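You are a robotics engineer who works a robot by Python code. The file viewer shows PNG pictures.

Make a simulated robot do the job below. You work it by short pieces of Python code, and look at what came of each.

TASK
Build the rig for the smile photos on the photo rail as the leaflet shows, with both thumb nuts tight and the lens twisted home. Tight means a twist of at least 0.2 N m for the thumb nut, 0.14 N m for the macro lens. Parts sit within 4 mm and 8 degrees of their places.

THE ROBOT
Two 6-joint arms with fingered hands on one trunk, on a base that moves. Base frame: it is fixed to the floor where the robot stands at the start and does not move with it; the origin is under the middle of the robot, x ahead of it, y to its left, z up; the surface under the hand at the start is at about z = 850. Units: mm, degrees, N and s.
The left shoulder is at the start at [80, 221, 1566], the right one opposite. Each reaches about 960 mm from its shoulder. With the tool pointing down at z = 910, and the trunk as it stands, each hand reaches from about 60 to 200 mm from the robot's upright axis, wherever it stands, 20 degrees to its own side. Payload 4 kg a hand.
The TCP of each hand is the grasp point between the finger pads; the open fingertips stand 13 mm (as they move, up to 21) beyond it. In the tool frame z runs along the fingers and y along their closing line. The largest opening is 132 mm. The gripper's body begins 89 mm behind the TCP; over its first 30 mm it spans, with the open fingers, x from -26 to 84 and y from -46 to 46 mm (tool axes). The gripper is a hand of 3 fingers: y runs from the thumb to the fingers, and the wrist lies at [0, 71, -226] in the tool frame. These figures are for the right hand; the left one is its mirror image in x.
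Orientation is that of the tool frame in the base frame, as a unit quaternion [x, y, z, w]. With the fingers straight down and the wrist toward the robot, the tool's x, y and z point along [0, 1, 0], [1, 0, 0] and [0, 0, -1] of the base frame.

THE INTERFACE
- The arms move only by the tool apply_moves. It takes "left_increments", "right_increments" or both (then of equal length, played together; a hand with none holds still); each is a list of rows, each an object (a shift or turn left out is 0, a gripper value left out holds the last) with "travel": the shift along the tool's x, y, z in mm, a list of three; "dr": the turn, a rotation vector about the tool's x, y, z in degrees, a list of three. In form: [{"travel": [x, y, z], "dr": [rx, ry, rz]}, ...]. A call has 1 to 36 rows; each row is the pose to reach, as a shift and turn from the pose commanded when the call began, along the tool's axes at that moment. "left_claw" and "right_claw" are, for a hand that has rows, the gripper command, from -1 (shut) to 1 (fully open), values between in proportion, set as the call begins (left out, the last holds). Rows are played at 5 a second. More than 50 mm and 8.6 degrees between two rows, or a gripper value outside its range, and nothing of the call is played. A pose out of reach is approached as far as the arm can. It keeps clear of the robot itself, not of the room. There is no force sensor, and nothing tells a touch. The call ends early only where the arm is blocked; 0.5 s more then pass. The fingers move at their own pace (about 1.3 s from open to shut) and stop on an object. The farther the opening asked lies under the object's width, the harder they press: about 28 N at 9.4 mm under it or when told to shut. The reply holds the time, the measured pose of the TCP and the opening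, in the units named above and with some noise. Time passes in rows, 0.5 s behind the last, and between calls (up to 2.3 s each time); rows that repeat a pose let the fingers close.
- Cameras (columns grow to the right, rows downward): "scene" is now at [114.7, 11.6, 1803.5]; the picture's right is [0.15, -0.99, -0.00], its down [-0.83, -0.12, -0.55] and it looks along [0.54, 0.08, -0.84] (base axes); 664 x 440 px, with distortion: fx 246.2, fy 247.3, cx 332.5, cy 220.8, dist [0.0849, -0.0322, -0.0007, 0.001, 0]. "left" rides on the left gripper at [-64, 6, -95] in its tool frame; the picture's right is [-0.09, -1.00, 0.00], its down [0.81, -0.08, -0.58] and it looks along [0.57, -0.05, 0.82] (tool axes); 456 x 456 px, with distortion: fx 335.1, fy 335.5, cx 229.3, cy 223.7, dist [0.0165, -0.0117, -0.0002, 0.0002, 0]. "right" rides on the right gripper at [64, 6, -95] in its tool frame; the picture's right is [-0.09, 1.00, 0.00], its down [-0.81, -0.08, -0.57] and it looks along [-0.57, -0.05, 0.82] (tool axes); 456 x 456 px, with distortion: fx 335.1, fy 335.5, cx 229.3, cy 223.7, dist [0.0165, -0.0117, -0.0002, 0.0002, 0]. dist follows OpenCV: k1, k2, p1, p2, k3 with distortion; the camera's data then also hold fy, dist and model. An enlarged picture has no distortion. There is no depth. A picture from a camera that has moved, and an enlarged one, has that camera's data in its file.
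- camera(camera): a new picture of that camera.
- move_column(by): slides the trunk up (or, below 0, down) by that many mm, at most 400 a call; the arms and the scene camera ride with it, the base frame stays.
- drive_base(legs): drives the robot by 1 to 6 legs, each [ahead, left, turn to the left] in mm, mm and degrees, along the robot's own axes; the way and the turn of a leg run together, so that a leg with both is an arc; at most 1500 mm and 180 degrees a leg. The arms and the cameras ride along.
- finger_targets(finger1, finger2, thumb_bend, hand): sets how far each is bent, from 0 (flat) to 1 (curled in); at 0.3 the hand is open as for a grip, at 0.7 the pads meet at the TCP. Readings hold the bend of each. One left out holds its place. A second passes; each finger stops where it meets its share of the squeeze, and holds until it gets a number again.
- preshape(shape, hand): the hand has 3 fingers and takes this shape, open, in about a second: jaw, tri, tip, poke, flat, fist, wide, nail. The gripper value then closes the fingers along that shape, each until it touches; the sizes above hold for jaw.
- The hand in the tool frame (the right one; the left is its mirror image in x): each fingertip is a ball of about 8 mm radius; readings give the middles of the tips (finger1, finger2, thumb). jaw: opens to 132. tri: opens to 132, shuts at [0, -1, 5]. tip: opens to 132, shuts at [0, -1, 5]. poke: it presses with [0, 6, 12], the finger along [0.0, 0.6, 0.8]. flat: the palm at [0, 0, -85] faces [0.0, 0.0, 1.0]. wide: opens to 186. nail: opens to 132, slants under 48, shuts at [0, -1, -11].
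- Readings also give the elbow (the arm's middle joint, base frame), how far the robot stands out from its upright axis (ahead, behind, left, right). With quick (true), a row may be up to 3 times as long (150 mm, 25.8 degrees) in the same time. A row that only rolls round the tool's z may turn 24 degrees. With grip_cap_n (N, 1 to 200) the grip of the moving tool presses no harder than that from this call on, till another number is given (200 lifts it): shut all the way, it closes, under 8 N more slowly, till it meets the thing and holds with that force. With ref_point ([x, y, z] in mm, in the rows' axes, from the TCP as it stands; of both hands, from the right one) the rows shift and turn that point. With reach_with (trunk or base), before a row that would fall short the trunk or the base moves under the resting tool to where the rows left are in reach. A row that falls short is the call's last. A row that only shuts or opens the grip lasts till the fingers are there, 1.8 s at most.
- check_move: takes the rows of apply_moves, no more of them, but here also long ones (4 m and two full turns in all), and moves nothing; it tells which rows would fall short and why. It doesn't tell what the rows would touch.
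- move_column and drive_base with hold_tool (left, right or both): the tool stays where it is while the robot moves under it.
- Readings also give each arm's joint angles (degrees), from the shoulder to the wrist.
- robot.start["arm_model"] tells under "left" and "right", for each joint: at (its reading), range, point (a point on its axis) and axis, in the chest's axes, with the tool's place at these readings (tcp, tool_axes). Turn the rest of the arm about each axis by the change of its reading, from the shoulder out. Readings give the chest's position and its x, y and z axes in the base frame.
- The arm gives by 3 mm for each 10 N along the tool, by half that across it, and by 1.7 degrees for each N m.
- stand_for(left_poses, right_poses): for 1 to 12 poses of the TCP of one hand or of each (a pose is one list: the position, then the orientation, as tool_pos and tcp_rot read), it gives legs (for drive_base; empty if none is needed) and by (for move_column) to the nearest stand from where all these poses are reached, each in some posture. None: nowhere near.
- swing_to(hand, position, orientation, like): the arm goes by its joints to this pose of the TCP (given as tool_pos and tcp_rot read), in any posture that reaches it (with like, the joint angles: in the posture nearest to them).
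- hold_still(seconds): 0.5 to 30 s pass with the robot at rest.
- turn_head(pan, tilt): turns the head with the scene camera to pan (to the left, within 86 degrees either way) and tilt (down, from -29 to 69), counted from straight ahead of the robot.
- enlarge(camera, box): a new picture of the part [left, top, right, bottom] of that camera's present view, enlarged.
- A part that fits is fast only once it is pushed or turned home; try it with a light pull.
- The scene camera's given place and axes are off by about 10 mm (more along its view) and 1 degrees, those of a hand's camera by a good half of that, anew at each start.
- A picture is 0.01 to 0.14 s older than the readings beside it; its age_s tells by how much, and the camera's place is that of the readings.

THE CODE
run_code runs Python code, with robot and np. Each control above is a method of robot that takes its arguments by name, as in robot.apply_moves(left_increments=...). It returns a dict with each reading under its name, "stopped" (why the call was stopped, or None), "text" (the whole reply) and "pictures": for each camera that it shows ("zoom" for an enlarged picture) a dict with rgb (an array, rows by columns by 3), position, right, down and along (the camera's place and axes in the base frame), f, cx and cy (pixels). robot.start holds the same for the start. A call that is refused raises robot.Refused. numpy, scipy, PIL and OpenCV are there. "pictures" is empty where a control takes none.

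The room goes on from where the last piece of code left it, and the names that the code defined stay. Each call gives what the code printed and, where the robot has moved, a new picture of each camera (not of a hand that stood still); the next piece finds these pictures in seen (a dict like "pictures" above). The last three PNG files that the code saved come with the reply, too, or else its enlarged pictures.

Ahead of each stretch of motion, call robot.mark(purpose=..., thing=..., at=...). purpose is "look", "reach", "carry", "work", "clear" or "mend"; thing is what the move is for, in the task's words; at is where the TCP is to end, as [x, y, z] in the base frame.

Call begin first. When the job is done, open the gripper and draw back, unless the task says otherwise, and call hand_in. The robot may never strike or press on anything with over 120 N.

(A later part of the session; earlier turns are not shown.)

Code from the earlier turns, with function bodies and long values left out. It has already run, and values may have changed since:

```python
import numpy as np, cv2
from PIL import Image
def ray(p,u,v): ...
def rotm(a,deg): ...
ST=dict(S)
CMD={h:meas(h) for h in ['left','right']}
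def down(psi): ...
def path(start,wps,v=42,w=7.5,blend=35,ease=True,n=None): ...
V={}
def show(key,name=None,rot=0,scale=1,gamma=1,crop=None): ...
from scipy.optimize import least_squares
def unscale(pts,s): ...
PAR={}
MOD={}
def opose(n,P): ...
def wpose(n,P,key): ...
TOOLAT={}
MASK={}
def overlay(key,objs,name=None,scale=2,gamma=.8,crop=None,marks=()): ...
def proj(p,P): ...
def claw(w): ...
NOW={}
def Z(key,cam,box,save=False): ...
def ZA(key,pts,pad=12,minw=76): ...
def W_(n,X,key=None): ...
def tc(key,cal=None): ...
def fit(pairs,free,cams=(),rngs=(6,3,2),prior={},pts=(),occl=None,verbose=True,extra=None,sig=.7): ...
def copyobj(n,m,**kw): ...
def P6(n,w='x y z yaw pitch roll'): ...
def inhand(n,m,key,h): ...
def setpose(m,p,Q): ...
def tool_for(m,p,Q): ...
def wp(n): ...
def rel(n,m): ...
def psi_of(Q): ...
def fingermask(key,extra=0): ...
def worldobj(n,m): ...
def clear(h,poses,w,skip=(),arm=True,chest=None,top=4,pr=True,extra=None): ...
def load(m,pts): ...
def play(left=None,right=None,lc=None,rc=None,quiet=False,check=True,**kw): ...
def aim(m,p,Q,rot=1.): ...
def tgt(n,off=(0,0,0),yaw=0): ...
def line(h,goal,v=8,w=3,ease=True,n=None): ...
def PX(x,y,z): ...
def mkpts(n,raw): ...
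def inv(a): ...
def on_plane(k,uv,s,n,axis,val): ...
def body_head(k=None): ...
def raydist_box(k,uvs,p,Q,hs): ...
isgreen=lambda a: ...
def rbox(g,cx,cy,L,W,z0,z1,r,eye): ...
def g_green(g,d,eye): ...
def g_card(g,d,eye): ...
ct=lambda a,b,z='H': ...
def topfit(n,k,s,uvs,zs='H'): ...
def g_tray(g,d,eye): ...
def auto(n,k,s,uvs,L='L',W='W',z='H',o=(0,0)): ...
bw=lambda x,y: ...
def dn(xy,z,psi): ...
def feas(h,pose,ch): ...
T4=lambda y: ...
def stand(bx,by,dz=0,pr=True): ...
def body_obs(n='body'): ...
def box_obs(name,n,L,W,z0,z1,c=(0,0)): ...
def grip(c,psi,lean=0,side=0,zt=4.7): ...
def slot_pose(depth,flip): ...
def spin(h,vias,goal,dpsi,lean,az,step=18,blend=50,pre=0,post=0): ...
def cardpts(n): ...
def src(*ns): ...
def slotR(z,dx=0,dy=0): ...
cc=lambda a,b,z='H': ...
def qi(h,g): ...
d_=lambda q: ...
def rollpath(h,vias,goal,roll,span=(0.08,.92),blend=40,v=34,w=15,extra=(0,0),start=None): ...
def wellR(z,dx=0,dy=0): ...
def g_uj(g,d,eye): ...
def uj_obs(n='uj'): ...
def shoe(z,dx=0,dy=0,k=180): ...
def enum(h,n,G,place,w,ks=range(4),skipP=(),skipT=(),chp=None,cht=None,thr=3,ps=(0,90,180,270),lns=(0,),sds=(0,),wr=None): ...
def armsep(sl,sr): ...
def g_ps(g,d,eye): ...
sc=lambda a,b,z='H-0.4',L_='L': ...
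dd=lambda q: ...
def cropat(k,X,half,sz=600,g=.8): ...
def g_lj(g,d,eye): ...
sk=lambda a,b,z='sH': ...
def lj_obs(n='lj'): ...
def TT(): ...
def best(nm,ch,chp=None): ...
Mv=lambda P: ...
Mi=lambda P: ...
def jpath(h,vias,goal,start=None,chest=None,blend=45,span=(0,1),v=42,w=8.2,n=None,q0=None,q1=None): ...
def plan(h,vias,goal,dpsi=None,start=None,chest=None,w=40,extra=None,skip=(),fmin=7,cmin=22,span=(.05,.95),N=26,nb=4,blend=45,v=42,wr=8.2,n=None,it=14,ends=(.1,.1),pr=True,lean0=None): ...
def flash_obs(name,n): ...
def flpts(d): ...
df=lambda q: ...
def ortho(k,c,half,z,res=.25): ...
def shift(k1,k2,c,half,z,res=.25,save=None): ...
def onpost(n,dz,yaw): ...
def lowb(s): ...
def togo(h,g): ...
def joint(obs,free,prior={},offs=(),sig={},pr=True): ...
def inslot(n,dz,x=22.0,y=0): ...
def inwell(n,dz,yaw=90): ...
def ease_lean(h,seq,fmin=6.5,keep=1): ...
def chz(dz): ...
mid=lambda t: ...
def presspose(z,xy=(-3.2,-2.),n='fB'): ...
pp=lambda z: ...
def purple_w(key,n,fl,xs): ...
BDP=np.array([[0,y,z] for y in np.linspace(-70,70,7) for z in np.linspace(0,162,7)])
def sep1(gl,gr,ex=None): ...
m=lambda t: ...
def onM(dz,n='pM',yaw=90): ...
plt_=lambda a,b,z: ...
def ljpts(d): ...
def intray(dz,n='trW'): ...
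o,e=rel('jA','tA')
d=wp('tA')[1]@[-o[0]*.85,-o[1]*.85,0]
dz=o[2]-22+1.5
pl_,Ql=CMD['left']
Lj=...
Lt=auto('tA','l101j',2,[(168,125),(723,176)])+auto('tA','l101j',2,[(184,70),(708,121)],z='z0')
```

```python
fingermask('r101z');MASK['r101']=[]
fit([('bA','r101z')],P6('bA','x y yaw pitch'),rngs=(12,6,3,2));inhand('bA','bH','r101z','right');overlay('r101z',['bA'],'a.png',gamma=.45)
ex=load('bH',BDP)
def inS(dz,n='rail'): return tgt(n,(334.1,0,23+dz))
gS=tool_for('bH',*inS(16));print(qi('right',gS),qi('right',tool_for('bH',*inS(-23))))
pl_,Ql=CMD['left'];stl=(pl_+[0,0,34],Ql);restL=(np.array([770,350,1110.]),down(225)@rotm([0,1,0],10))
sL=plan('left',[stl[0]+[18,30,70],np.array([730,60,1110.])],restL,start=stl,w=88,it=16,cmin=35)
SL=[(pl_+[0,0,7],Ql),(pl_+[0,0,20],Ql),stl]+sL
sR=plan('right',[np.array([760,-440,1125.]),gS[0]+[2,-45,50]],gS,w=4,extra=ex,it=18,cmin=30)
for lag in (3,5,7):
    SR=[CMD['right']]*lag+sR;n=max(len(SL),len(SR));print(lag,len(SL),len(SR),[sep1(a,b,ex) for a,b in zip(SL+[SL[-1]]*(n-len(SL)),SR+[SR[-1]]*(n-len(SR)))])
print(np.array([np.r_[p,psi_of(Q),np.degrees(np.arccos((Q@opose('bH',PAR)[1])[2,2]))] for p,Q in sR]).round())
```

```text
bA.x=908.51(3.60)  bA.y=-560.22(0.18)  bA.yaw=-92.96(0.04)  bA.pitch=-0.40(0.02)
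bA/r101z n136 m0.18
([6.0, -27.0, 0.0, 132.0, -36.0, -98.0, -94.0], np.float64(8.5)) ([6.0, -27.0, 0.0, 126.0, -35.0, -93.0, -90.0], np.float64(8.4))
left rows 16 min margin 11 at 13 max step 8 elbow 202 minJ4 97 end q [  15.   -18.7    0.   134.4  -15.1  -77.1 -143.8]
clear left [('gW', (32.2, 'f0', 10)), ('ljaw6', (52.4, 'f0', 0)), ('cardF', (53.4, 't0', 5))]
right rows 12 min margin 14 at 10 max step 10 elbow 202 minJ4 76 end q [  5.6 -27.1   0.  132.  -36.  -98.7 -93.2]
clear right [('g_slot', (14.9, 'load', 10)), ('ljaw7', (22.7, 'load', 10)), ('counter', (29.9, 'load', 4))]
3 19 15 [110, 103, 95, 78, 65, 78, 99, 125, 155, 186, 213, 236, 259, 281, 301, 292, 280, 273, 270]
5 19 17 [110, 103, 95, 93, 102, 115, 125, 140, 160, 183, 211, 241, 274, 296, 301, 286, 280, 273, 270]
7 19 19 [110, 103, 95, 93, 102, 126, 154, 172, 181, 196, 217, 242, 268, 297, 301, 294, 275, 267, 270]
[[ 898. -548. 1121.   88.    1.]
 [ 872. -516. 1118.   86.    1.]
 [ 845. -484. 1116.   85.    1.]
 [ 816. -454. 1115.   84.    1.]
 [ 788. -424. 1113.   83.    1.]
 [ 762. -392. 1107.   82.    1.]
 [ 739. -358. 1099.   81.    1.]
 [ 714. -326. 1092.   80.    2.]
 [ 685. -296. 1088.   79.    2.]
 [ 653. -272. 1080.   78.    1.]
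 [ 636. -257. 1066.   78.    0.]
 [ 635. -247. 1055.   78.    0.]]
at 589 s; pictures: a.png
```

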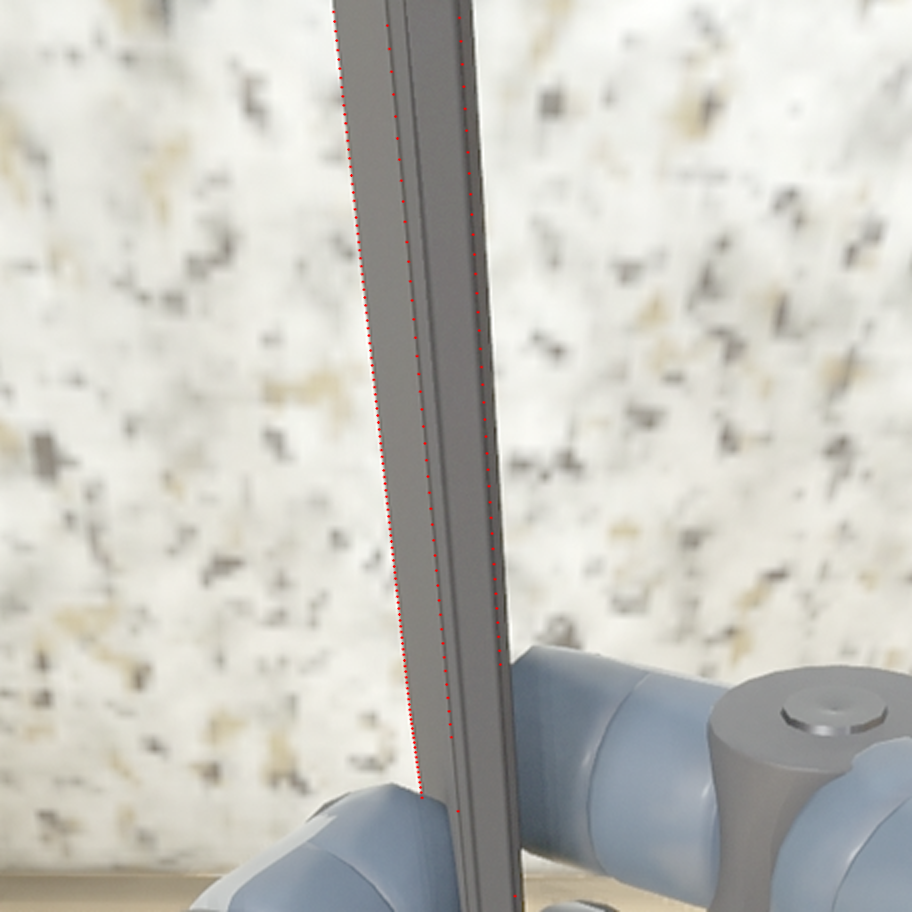

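```python
Z('r101c','right',[225,310,275,360]);show('r101c','b.png',scale=1,gamma=.6)
a=V['r101c']['rgb'].astype(float).mean(2);m=a<90;vv=np.where(m.any(1))[0].max();uu=np.where(m[vv-6])[0];print(vv,uu.min(),uu.max())
Lc=[(ct(1,1),uu.min(),vv+.5),(ct(-1,1),uu.max(),vv-1.5)]
print([proj(tc('r101c'),W_('bA',X(lambda k:PAR['bd:'+k])))[0] for X,_,_ in Lc])
fit([('bA','r101z')],P6('bA','x y yaw pitch'),rngs=(2,1.5),pts=mkpts('bA',{'r101c':(1,(0,0),Lc)}));inhand('bA','bH','r101z','right');ex=load('bH',BDP)
print(inv(opose('bH',PAR))[0])
gS=tool_for('bH',*inS(16))
sR=plan('right',[np.array([760,-440,1130.]),gS[0]+[2,-45,55]],gS,w=4,extra=ex,it=18,cmin=33)
robot.mark(purpose='carry',thing='backdrop',at=[float(v) for v in gS[0]])
play(left=SL,right=[CMD['right']]*5+sR)
worldobj('bH','bA')
V['r102']=robot.camera(camera='right')['pictures']['right'];TOOLAT['r102']=dict(NOW)
overlay('r102',['bA','rail','ljW'],'a.png',gamma=.6)
ZA('s102',np.array([W_('bA',[0,b,c]) for b in (-80,80) for c in (-40,165)]),pad=3,minw=30);overlay('s102',['bA','rail','ljW'],'b.png',scale=1.5)
```

```text
241 178 242
[array([174.2, 201.5]), array([239.5, 193.3])]
bA.x=914.30(0.10)  bA.y=-548.01(0.07)  bA.yaw=-100.97(0.04)  bA.pitch=0.61(0.03)
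bA/r101z n36 m0.32
[  9.5  -1.6 153.1]
right rows 13 min margin 13 at 11 max step 9 elbow 194 minJ4 76 end q [   8.4  -29.     0.   133.   -35.1  -91.7 -101.4]
clear right [('g_slot', (14.9, 'load', 11)), ('ljaw7', (22.7, 'load', 11)), ('counter', (32.7, 'load', 4))]
left pos [ 768.8  349.1 1109.9] err [-1.2 -0.9 -0.1] rot err [0.08, -0.19, -0.02] w 87.5 t 593.6
right pos [ 625.9 -258.  1055.1] err [-3.6 -1.5  0.1] rot err [-0.18, 0.08, -0.1] w 0.2 t 593.6
at 594 s; pictures: scene, right, left, a.png, b.png
```

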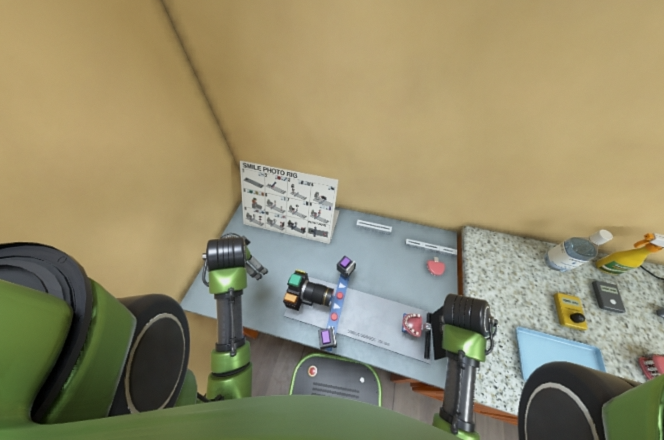

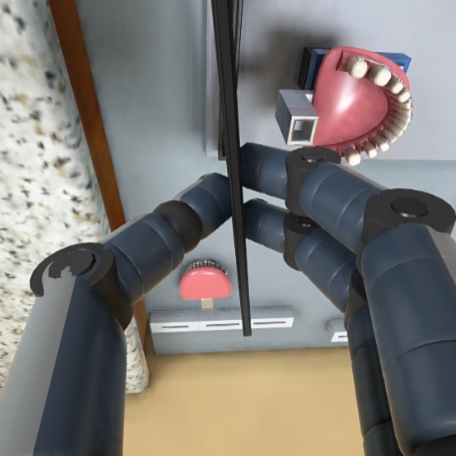

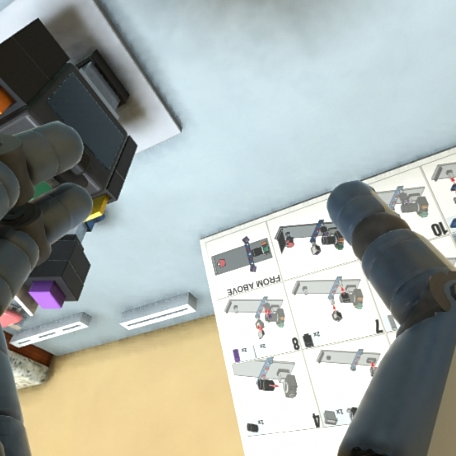

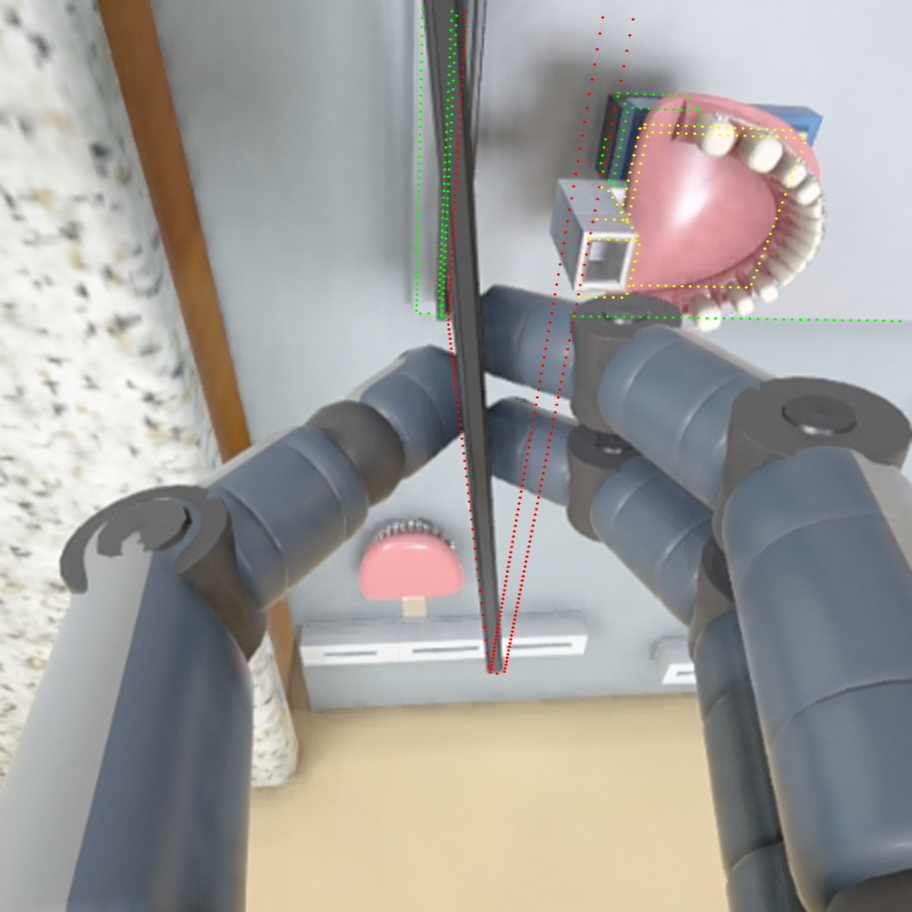

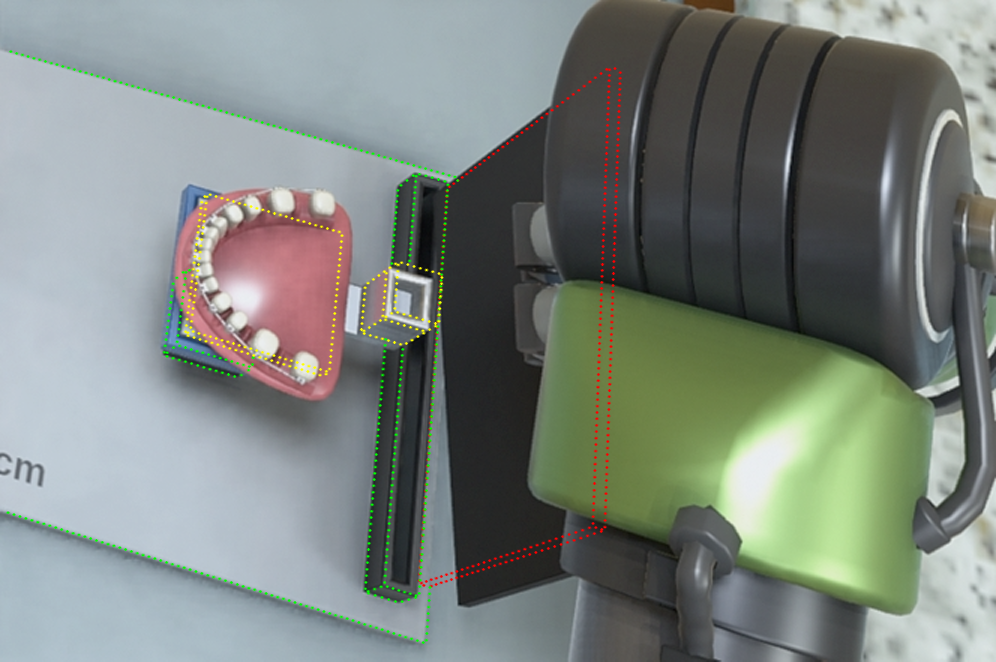

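```python
print(ST['right_fingertips'])
inhand('bd','bH','r87','right');worldobj('bH','bA')
Z('r102z','right',[130,0,330,200]);Z('r102c','right',[222,310,272,360]);Z('r102s','right',[190,110,270,190])
a=np.hstack([np.ascontiguousarray(overlay('r102z',['bA'],scale=1.5,gamma=.45)),np.ascontiguousarray(overlay('r102c',['bA'],scale=1.5,gamma=.6))]);Image.fromarray(a).save('a.png')
overlay('s102',['bA','rail'],'b.png',scale=1.5,gamma=.6)
show('r102s','c.png',scale=2,gamma=.45)
```

```text
[[12.2, 5.9, 4.4], [-12.1, 6.5, 5.1], [0.3, -8.8, 4.4]]
at 594 s; pictures: a.png, b.png, c.png
```

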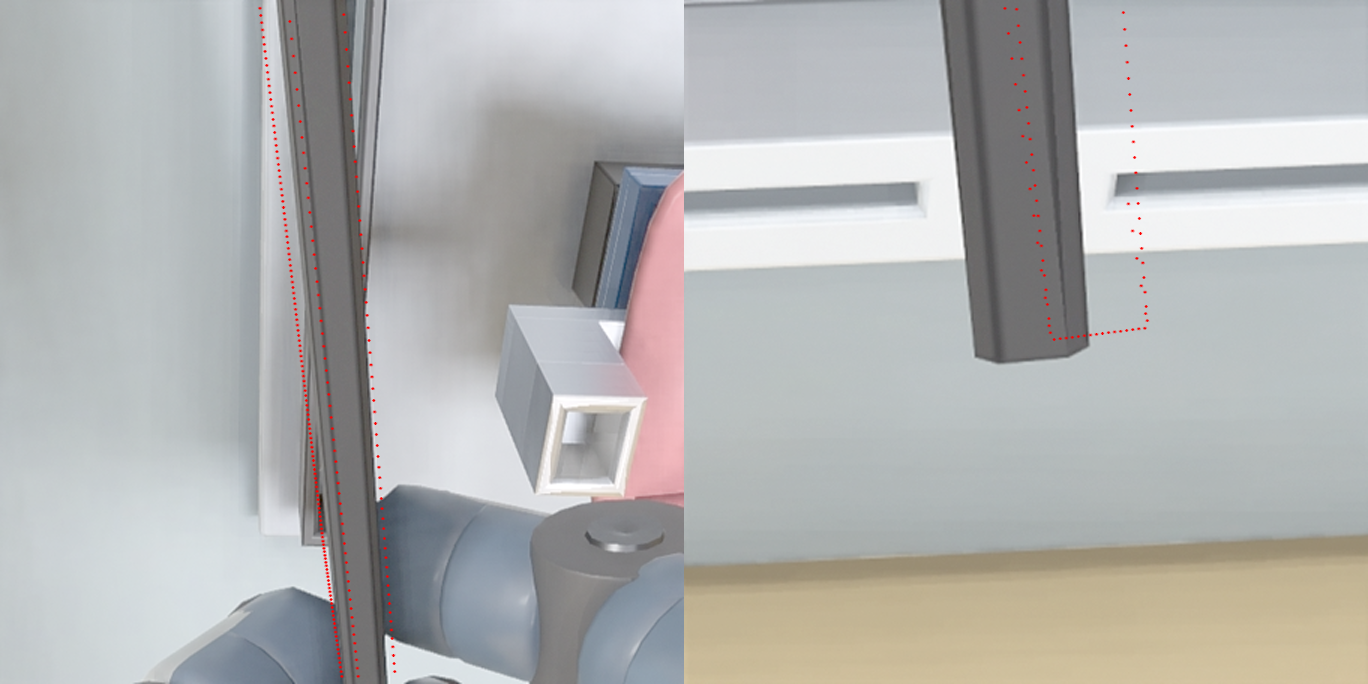

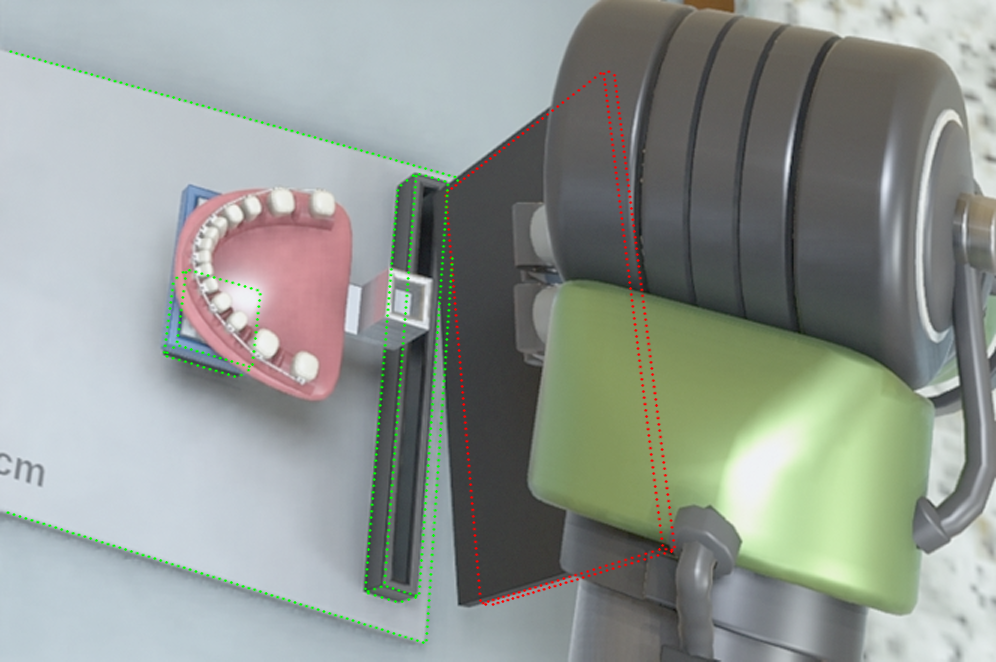

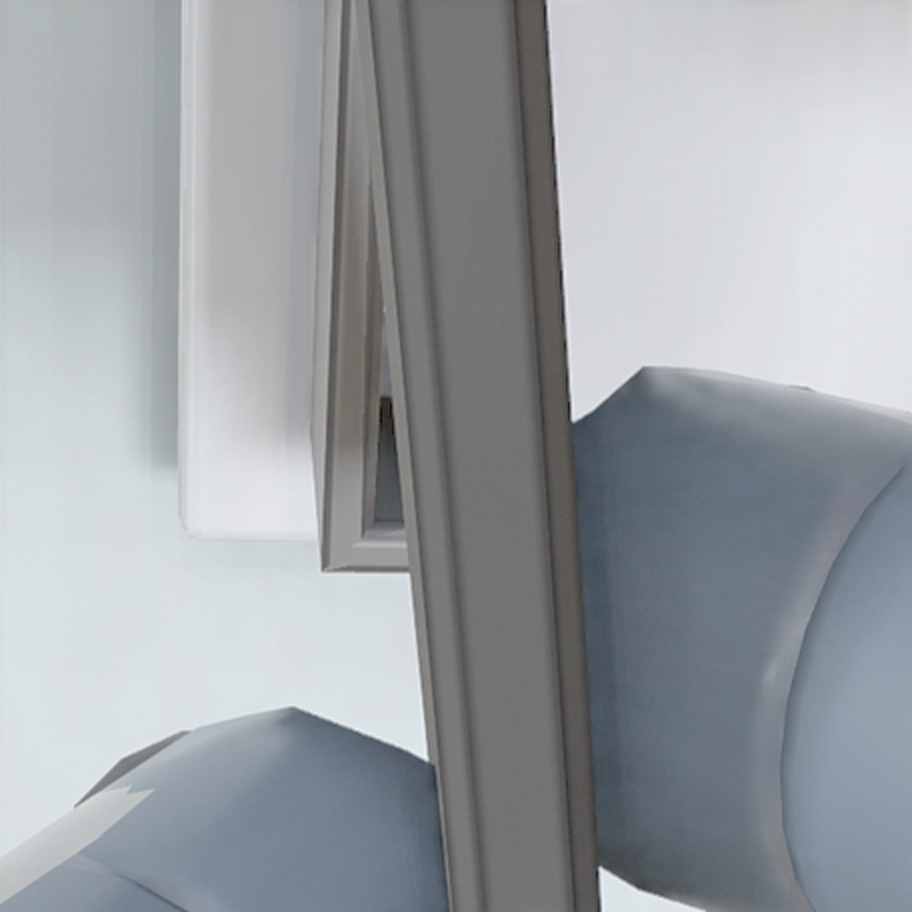

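```python
def joint2(obs,free,prior={},offs=(),sig={}):
    x0=np.r_[[PAR[k] for k in free],np.zeros(2*len(offs))];C={k:tc(k) for _,k,_,_ in obs};grp=lambda k:[i for i,o in enumerate(offs) if k.startswith(o)]
    def res(x,sep=False):
        P=dict(PAR);P.update(zip(free,x));out=[]
        for n,k,s,L in obs:
            p,Q=wpose(n,P,k);gi=grp(k);o=x[len(free)+2*gi[0]:][:2]*C[k]['f']/1000 if gi else 0
            ev=lambda X:p+Q@(X(lambda kk:P[MOD[n]['type']+':'+kk]) if callable(X) else np.array(X,float))
            for e in L:
                uv=unscale(e[-2:],s)-o
                if len(e)==3: out.append((proj(C[k],ev(e[0]))[0]-uv)/sig.get(k,.8))
                else:
                    A,B=ev(e[0]),ev(e[1]);c=C[k];nrm=np.cross(A-c['position'],B-c['position']);nrm/=np.linalg.norm(nrm);d=np.array(ray(c,uv[0],uv[1])[1]);d=d/np.linalg.norm(d)
                    out.append([nrm@d*c['f']/sig.get(k,.8)])
        if sep: return out
        for i,k in enumerate(free):
            q=prior.get(k,30.);mu,sg=(x0[i],q) if np.isscalar(q) else q;out.append([(x[i]-mu)/sg])
        return np.concatenate(out)
    s=least_squares(res,x0);PAR.update(zip(free,s.x));sd=np.sqrt(np.diag(np.linalg.pinv(s.jac.T@s.jac)))
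    print('  '.join('%s=%.2f(%.2f)'%(k,s.x[i],sd[i]) for i,k in enumerate(free)),'offs',s.x[len(free):],'\nres',np.round([np.linalg.norm(e) for e in res(s.x,True)],1))
MOD['slot']={'type':'slot','fn':MOD['purL']['fn']};PAR.update({'slot:L':12.1,'slot:W':148.3,'slot:H':23.});setpose('slot',*tgt('rail',(334.1,0,0)))
sc=lambda a,b,z='H':PX('%d*L/2'%a,'%d*W/2'%b,z)
tl=lambda a:(ct(a,-1,'H-0.5'),ct(a,1,'H-0.5'));bl=lambda a:(ct(a,-1,.5),ct(a,1,.5));vl=lambda a,b:(ct(a,b,0),ct(a,b))
obs=[('bA','r102z',1.5,[(*tl(-1),349,0),(*tl(-1),386,632),(*tl(1),286,0),(*bl(1),277,0)]),('bA','r102s',2,[(*tl(-1),547,0),(*tl(-1),601,866),(*bl(1),360,0),(*tl(1),371,0)]),
 ('bA','r102c',1.5,[(ct(1,1,'H-0.5'),291,357),(ct(-1,1,'H-0.5'),405,347)]),
 ('bA','s102',1.5,[(ct(-1,-1,0),459,605),(*bl(-1),445,380),(*vl(-1,1),548,111),(*vl(1,-1),565,578)]),
 ('slot','r102s',2,[(sc(1,1),322,571),(sc(1,1,0),310,435)]),('slot','r102z',1.5,[(sc(-1,1,0),sc(-1,-1,0),384,0)]),
 ('slot','s102',1.5,[(sc(-1,1),415,175),(sc(1,1),447,182),(sc(-1,-1),388,590),(sc(1,-1),418,597),(sc(-1,-1,0),364,590)])]
joint2(obs,P6('bA','x y z yaw pitch roll')+P6('slot','x y z yaw')+['bd:T','bd:H','bd:W'],prior={'bA.z':2,'bA.roll':.7,'bd:T':.4,'bd:H':1.5,'bd:W':1,'slot.z':1.5,'slot.yaw':.5},offs=['s'],sig={'r102c':3,'r102s':2,'s102':1.3})
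print(rel('bA','slot'))
overlay('s102',['bA','slot'],'b.png',scale=1.5,gamma=.6);overlay('r102z',['bA','slot'],'a.png',scale=2,gamma=.45)
```

```text
bA.x=626.92(0.93)  bA.y=-256.51(0.20)  bA.z=901.21(1.14)  bA.yaw=-94.78(0.05)  bA.pitch=0.79(0.07)  bA.roll=-0.35(0.42)  slot.x=633.49(0.72)  slot.y=-249.06(0.20)  slot.z=864.73(1.20)  slot.yaw=-102.89(0.14)  bd:T=3.92(0.08)  bd:H=163.43(1.05)  bd:W=139.85(0.78) offs [-2.2  1.3] 
res [0.4 0.4 1.1 0.8 0.8 0.1 0.2 1.3 0.  0.4 1.2 0.6 0.1 0.5 1.4 1.  2.1 1.  1.1 3.2 0.4 1.6]
(array([ 8.7, -4.8, 36.5]), array([ 8.1,  0.8, -0.3]))
at 594 s; pictures: b.png, a.png
```

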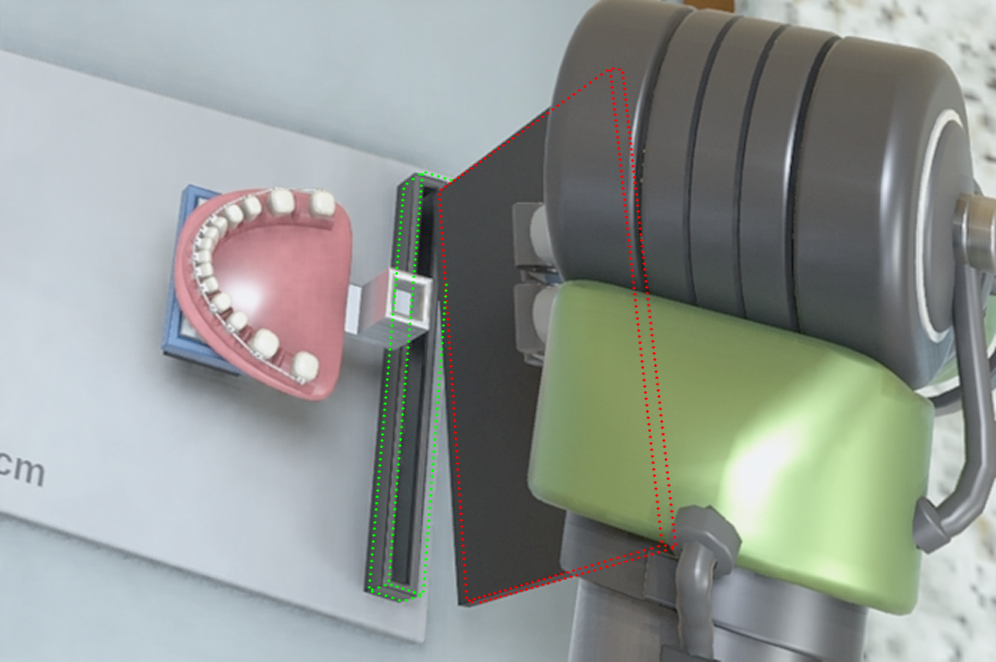

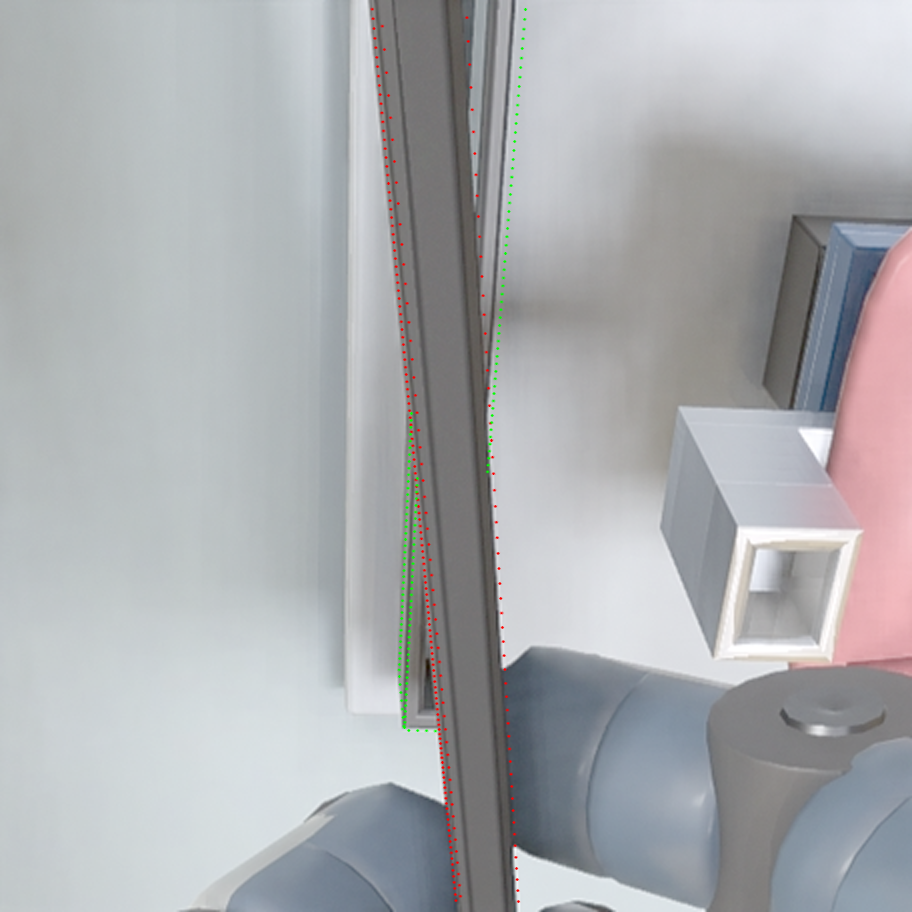

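```python
inhand('bA','bH','r102z','right');ex=load('bH',BDP)
inS=lambda dz,n='slot':tgt(n,(0,0,23+dz))
g1=aim('bH',*inS(10));g2=aim('bH',*inS(3));print(qi('right',g2),g2[0]-CMD['right'][0])
sR=path(CMD['right'],[g1,g2],v=5,w=3,blend=2);clear('right',sR,4,extra=ex)
play(right=sR)
worldobj('bH','bA');print(rel('bA','slot'))
Z('r103z','right',[130,0,330,200]);Z('r103s','right',[190,110,270,190]);Z('r103t','right',[180,0,260,80]);Z('r103c','right',[222,310,272,360])
a=np.hstack([np.ascontiguousarray(overlay('r103t',['bA','slot'],scale=1.5,gamma=.45)),np.ascontiguousarray(overlay('r103s',['bA','slot'],scale=1.5,gamma=.45))]);Image.fromarray(a).save('a.png')
ZA('s103n',np.array([W_('slot',[0,b,c]) for b in (-80,-40) for c in (0,50)]),pad=1,minw=20);ZA('s103f',np.array([W_('slot',[0,b,c]) for b in (80,40) for c in (0,50)]),pad=1,minw=20)
a=np.vstack([show('s103f',None,0,1.5,.5),show('s103n',None,0,1.5,.5)]);Image.fromarray(a).save('b.png')
```

```text
([4.0, -27.0, 0.0, 130.0, -38.0, -98.0, -91.0], np.float64(10.2)) [  5.9   9.9 -10.5]
clear right [('g_slot', (3.5, 'load', 5)), ('ljaw7', (21.5, 'load', 5)), ('g_rail', (27.0, 'load', 5)), ('table', (40.2, 'load', 5))]
right pos [ 633.1 -245.6 1045.5] err [-2.4  1.1  1. ] rot err [0.17, 0.01, 0.22] w 0.2 t 595.2
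(array([-3.8,  0.7, 26.8]), array([0.3, 0.4, 0. ]))
at 595 s; pictures: scene, right, a.png, b.png
```

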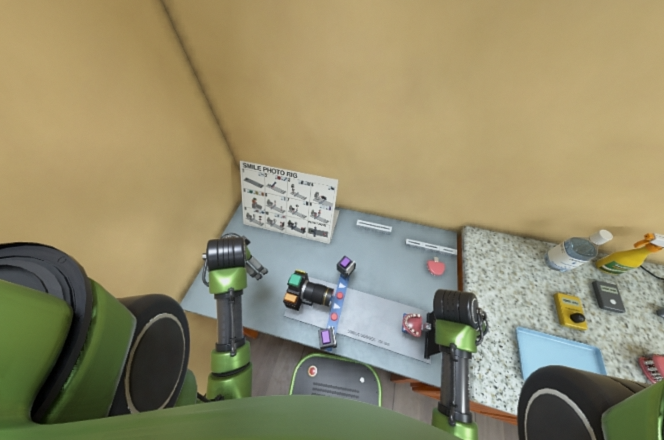

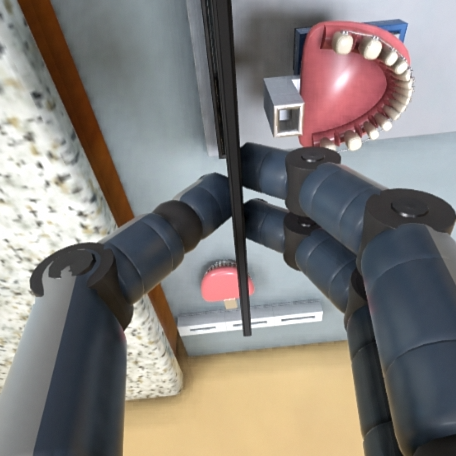

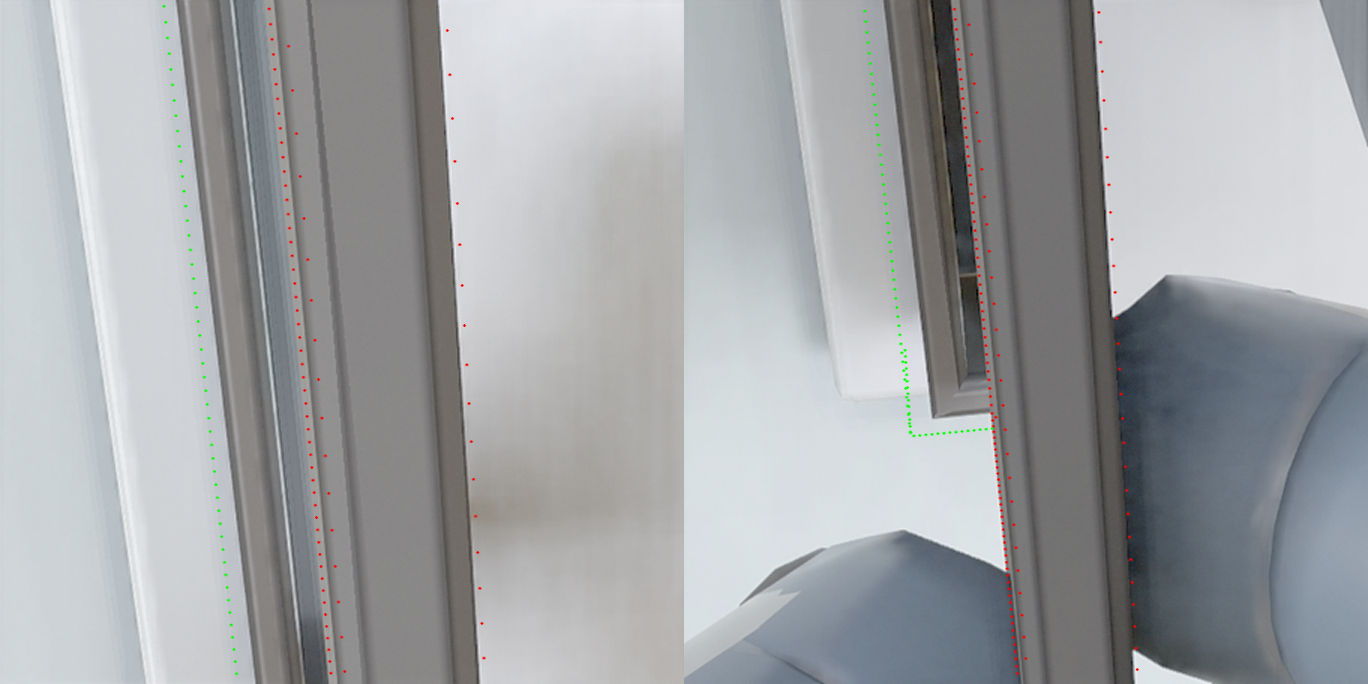

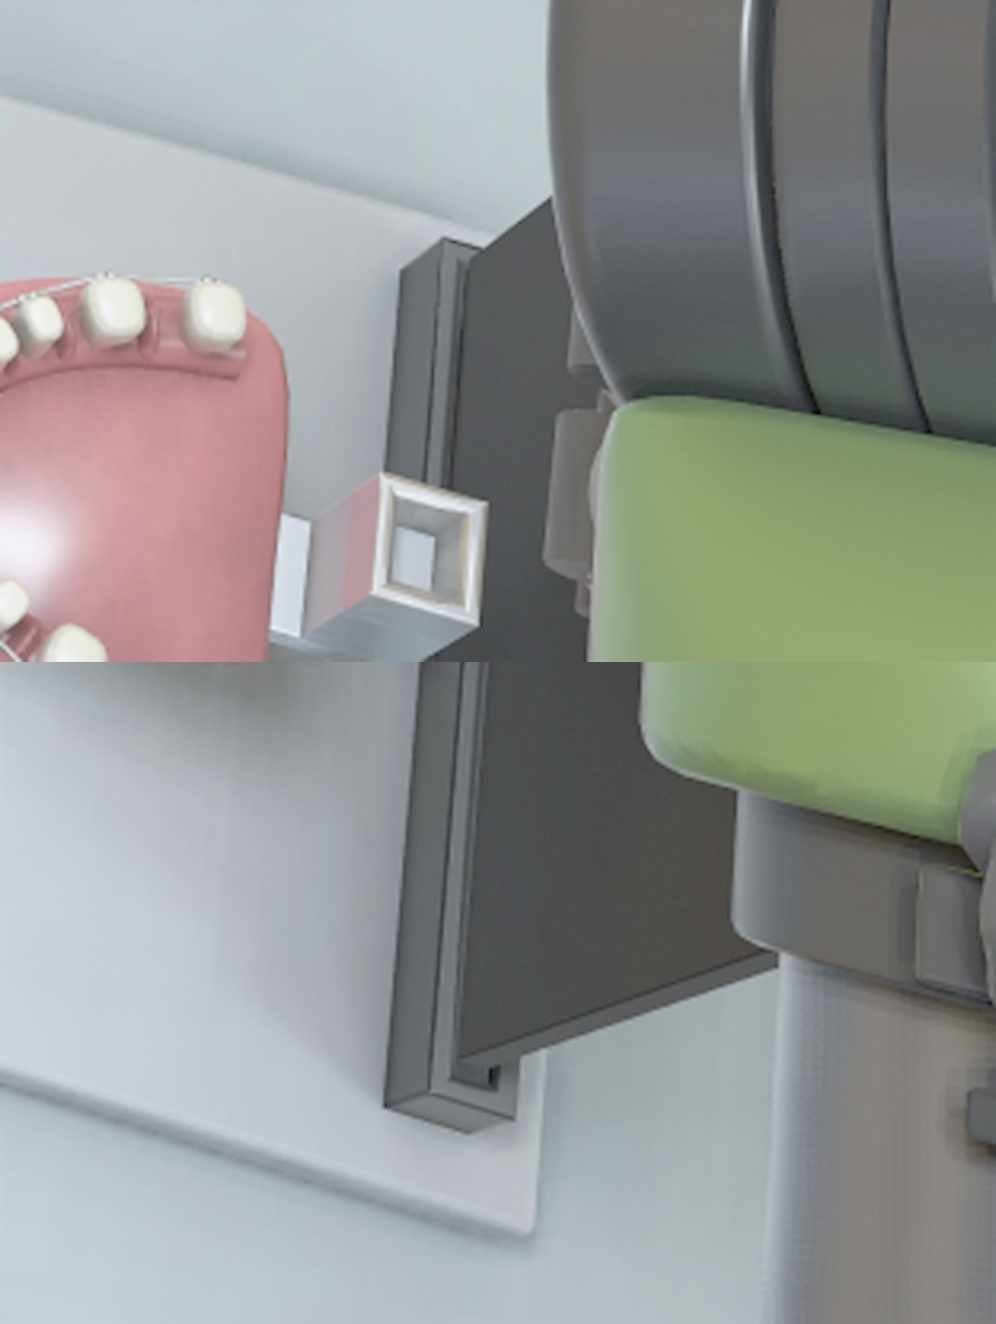

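```python
sl_=lambda a,z='H':(sc(a,-1,z),sc(a,1,z))
obs=[('bA','r103t',1.5,[(*bl(1),267,0),(*bl(1),330,684),(*tl(-1),438,0),(*tl(-1),481,684)]),('bA','r103s',1.5,[(*bl(1),272,0),(*bl(1),306,400),(*tl(-1),410,0),(*tl(-1),450,660)]),
 ('bA','r103c',1.5,[(ct(1,1,'H-0.5'),291,357),(ct(-1,1,'H-0.5'),405,347)]),
 ('bA','s103f',1.5,[(ct(-1,1,0),468,262),(*vl(-1,1),551,197)]),('bA','s103n',1.5,[(ct(-1,-1,0),460,396),(ct(1,-1,0),489,405),(*vl(-1,-1),772,291),(*vl(1,-1),777,306)]),
 ('slot','r103t',1.5,[(*sl_(1),179,0),(*sl_(1),256,684)]),('slot','r103s',1.5,[(sc(1,1),249,418),(*sl_(1),202,0)]),
 ('slot','s103f',1.5,[(sc(-1,1),444,238),(sc(-1,1,0),400,270)]),('slot','s103n',1.5,[(sc(-1,-1),430,430),(sc(1,-1),514,457),(sc(-1,-1,0),385,444),(sc(1,-1,0),469,471)])]
joint2(obs,P6('bA','x y z yaw pitch roll')+P6('slot','x y z yaw')+['bd:T','bd:H','bd:W','slot:L','slot:W','slot:H'],prior={'bA.z':2,'bA.roll':.7,'bd:T':.3,'bd:H':1.5,'bd:W':1,'slot.z':1.5,'slot.yaw':.5,'slot:L':.3,'slot:W':1,'slot:H':1},offs=['s'],sig={'r103c':3,'r103s':2,'r103t':2,'s103f':1.3,'s103n':1.3})
print(rel('bA','slot'))
print([on_plane('s103n',uv,1.5,'slot',2,PAR['slot:H']) for uv in ((430,430),(514,457),(447,415),(499,430),(489,420))])
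```

```text
bA.x=633.61(0.66)  bA.y=-245.30(0.20)  bA.z=892.06(1.05)  bA.yaw=-102.51(0.05)  bA.pitch=0.36(0.06)  bA.roll=-0.25(0.15)  slot.x=633.27(0.68)  slot.y=-247.33(0.26)  slot.z=863.99(1.20)  slot.yaw=-102.51(0.09)  bd:T=3.86(0.14)  bd:H=163.83(0.81)  bd:W=139.15(0.37)  slot:L=12.06(0.19)  slot:W=148.26(0.33)  slot:H=21.80(0.56) offs [-0.  -0.1] 
res [0.  0.4 0.5 0.1 0.9 0.3 0.  0.2 0.2 0.4 1.  0.2 0.7 0.2 0.4 0.8 0.9 0.6 0.9 0.6 0.6 0.4 0.2 0.9 0.5 0.4]
(array([-2.1, -0.1, 28.1]), array([-0. ,  0.4, -0.2]))
[array([ -6.1, -74.1,  21.8]), array([  5.8, -74.2,  21.8]), array([ -3.9, -71.5,  21.8]), array([  3.4, -71.3,  21.8]), array([  1.9, -70.5,  21.8])]
at 595 s; pictures: none, as the robot has not moved
```

```python
inhand('bA','bH','r103s','right')
g1=aim('bH',*inS(3));d=g1[0]-CMD['right'][0];print(d)
robot.mark(purpose='carry',thing='backdrop',at=[float(v) for v in g1[0]-[0,0,25]])
play(right=[g1,(g1[0]-[0,0,2.5],g1[1]),(g1[0]-[0,0,6],g1[1]),(g1[0]-[0,0,9],g1[1])])
worldobj('bH','bA');print(rel('bA','slot'),ST['right_fingertips'])
Z('r104s','right',[190,110,270,190]);Z('r104t','right',[180,0,260,80])
a=np.hstack([np.ascontiguousarray(overlay('r104t',['bA','slot'],scale=1.5,gamma=.45)),np.ascontiguousarray(overlay('r104s',['bA','slot'],scale=1.5,gamma=.45))]);Image.fromarray(a).save('a.png')
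ZA('s104n',np.array([W_('slot',[0,b,c]) for b in (-80,-40) for c in (0,50)]),pad=1,minw=20);ZA('s104f',np.array([W_('slot',[0,b,c]) for b in (80,40) for c in (0,50)]),pad=1,minw=20)
a=np.vstack([show('s104f',None,0,1.5,.5),show('s104n',None,0,1.5,.5)]);Image.fromarray(a).save('b.png')
```

```text
[-0.8 -0.9 -2.1]
right pos [ 632.7 -248.4 1035. ] err [-2.  -0.8  1.6] rot err [0.03, 0.15, 0.1] w 0.2 t 596.3
(array([ 2.2,  0.5, 17.6]), array([-0.1, -0.2, -0.1])) [[12.2, 5.9, 4.4], [-12.1, 6.5, 5.1], [0.3, -8.8, 4.4]]
at 596 s; pictures: scene, right, a.png, b.png
```

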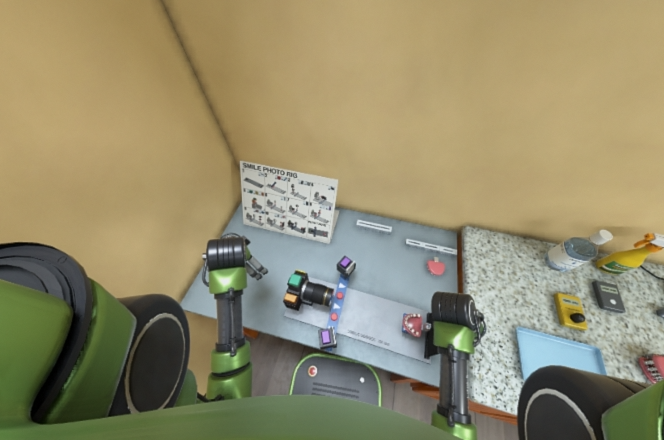

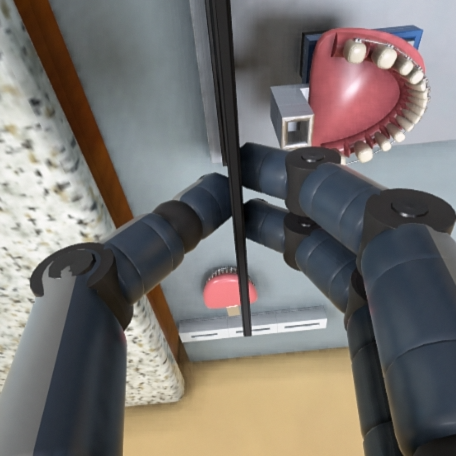

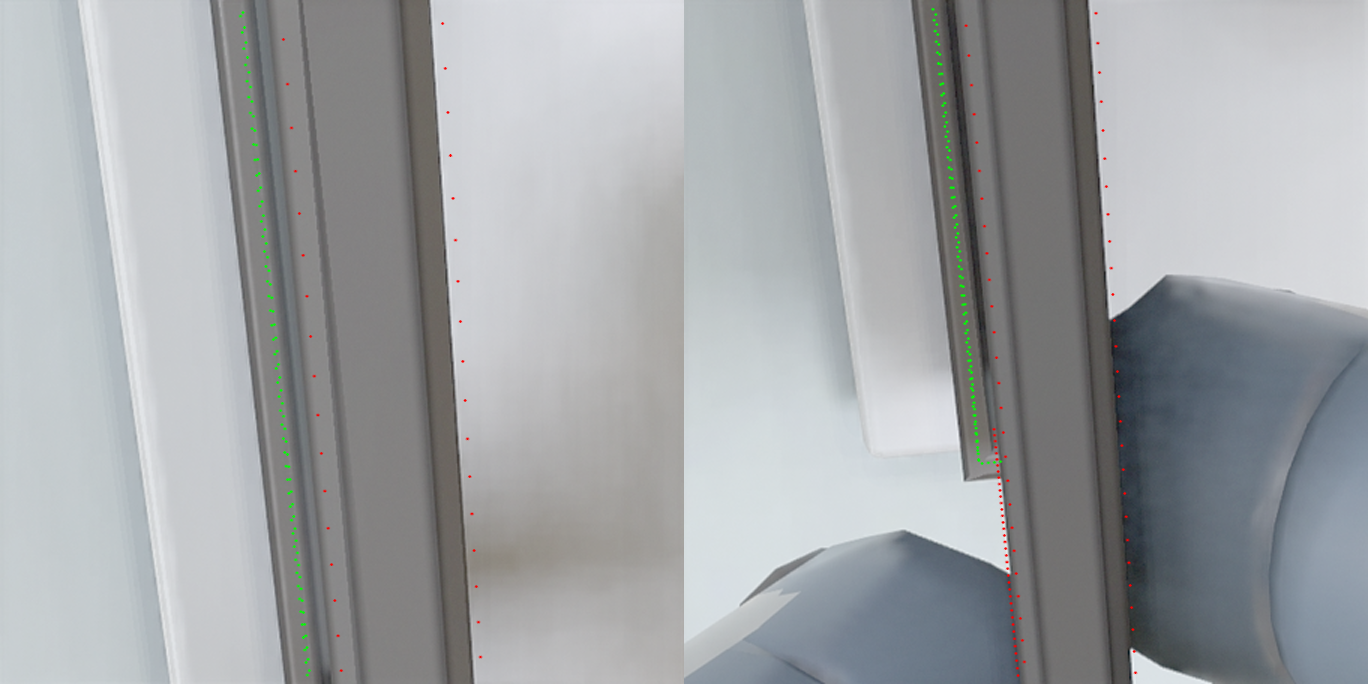

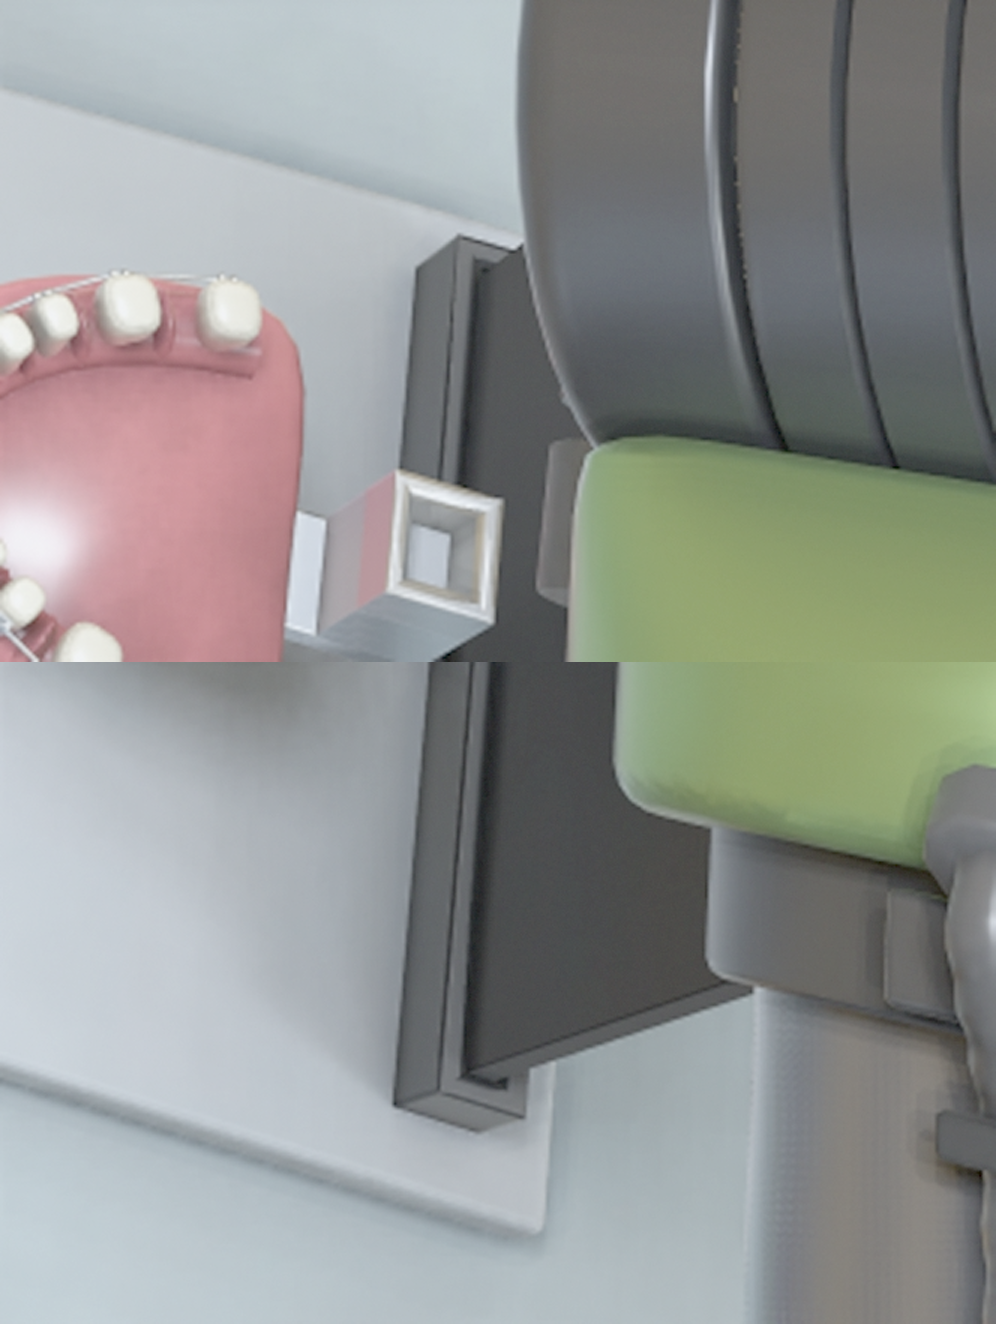

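```python
p0,Q0=CMD['right'];play(right=line('right',(p0+[0,0,-19],Q0),v=6))
worldobj('bH','bA');print(rel('bA','slot'),ST['right_fingertips'])
Z('r105s','right',[190,130,270,210]);Z('r105c','right',[222,310,272,360])
a=np.hstack([np.ascontiguousarray(overlay('r105c',['bA','slot'],scale=1.5,gamma=.6)),np.ascontiguousarray(overlay('r105s',['bA','slot'],scale=1.5,gamma=.45))]);Image.fromarray(a).save('a.png')
```

```text
right pos [ 634.1 -245.5 1018.6] err [-0.6  2.1  4.2] rot err [-0.08, 0.12, 0.16] w 0.2 t 597.5
(array([-0.7,  1.3,  1.2]), array([-0.1, -0.3, -0.1])) [[12.2, 5.9, 4.4], [-12.1, 6.5, 5.1], [0.3, -8.8, 4.4]]
at 597 s; pictures: scene, right, a.png
```

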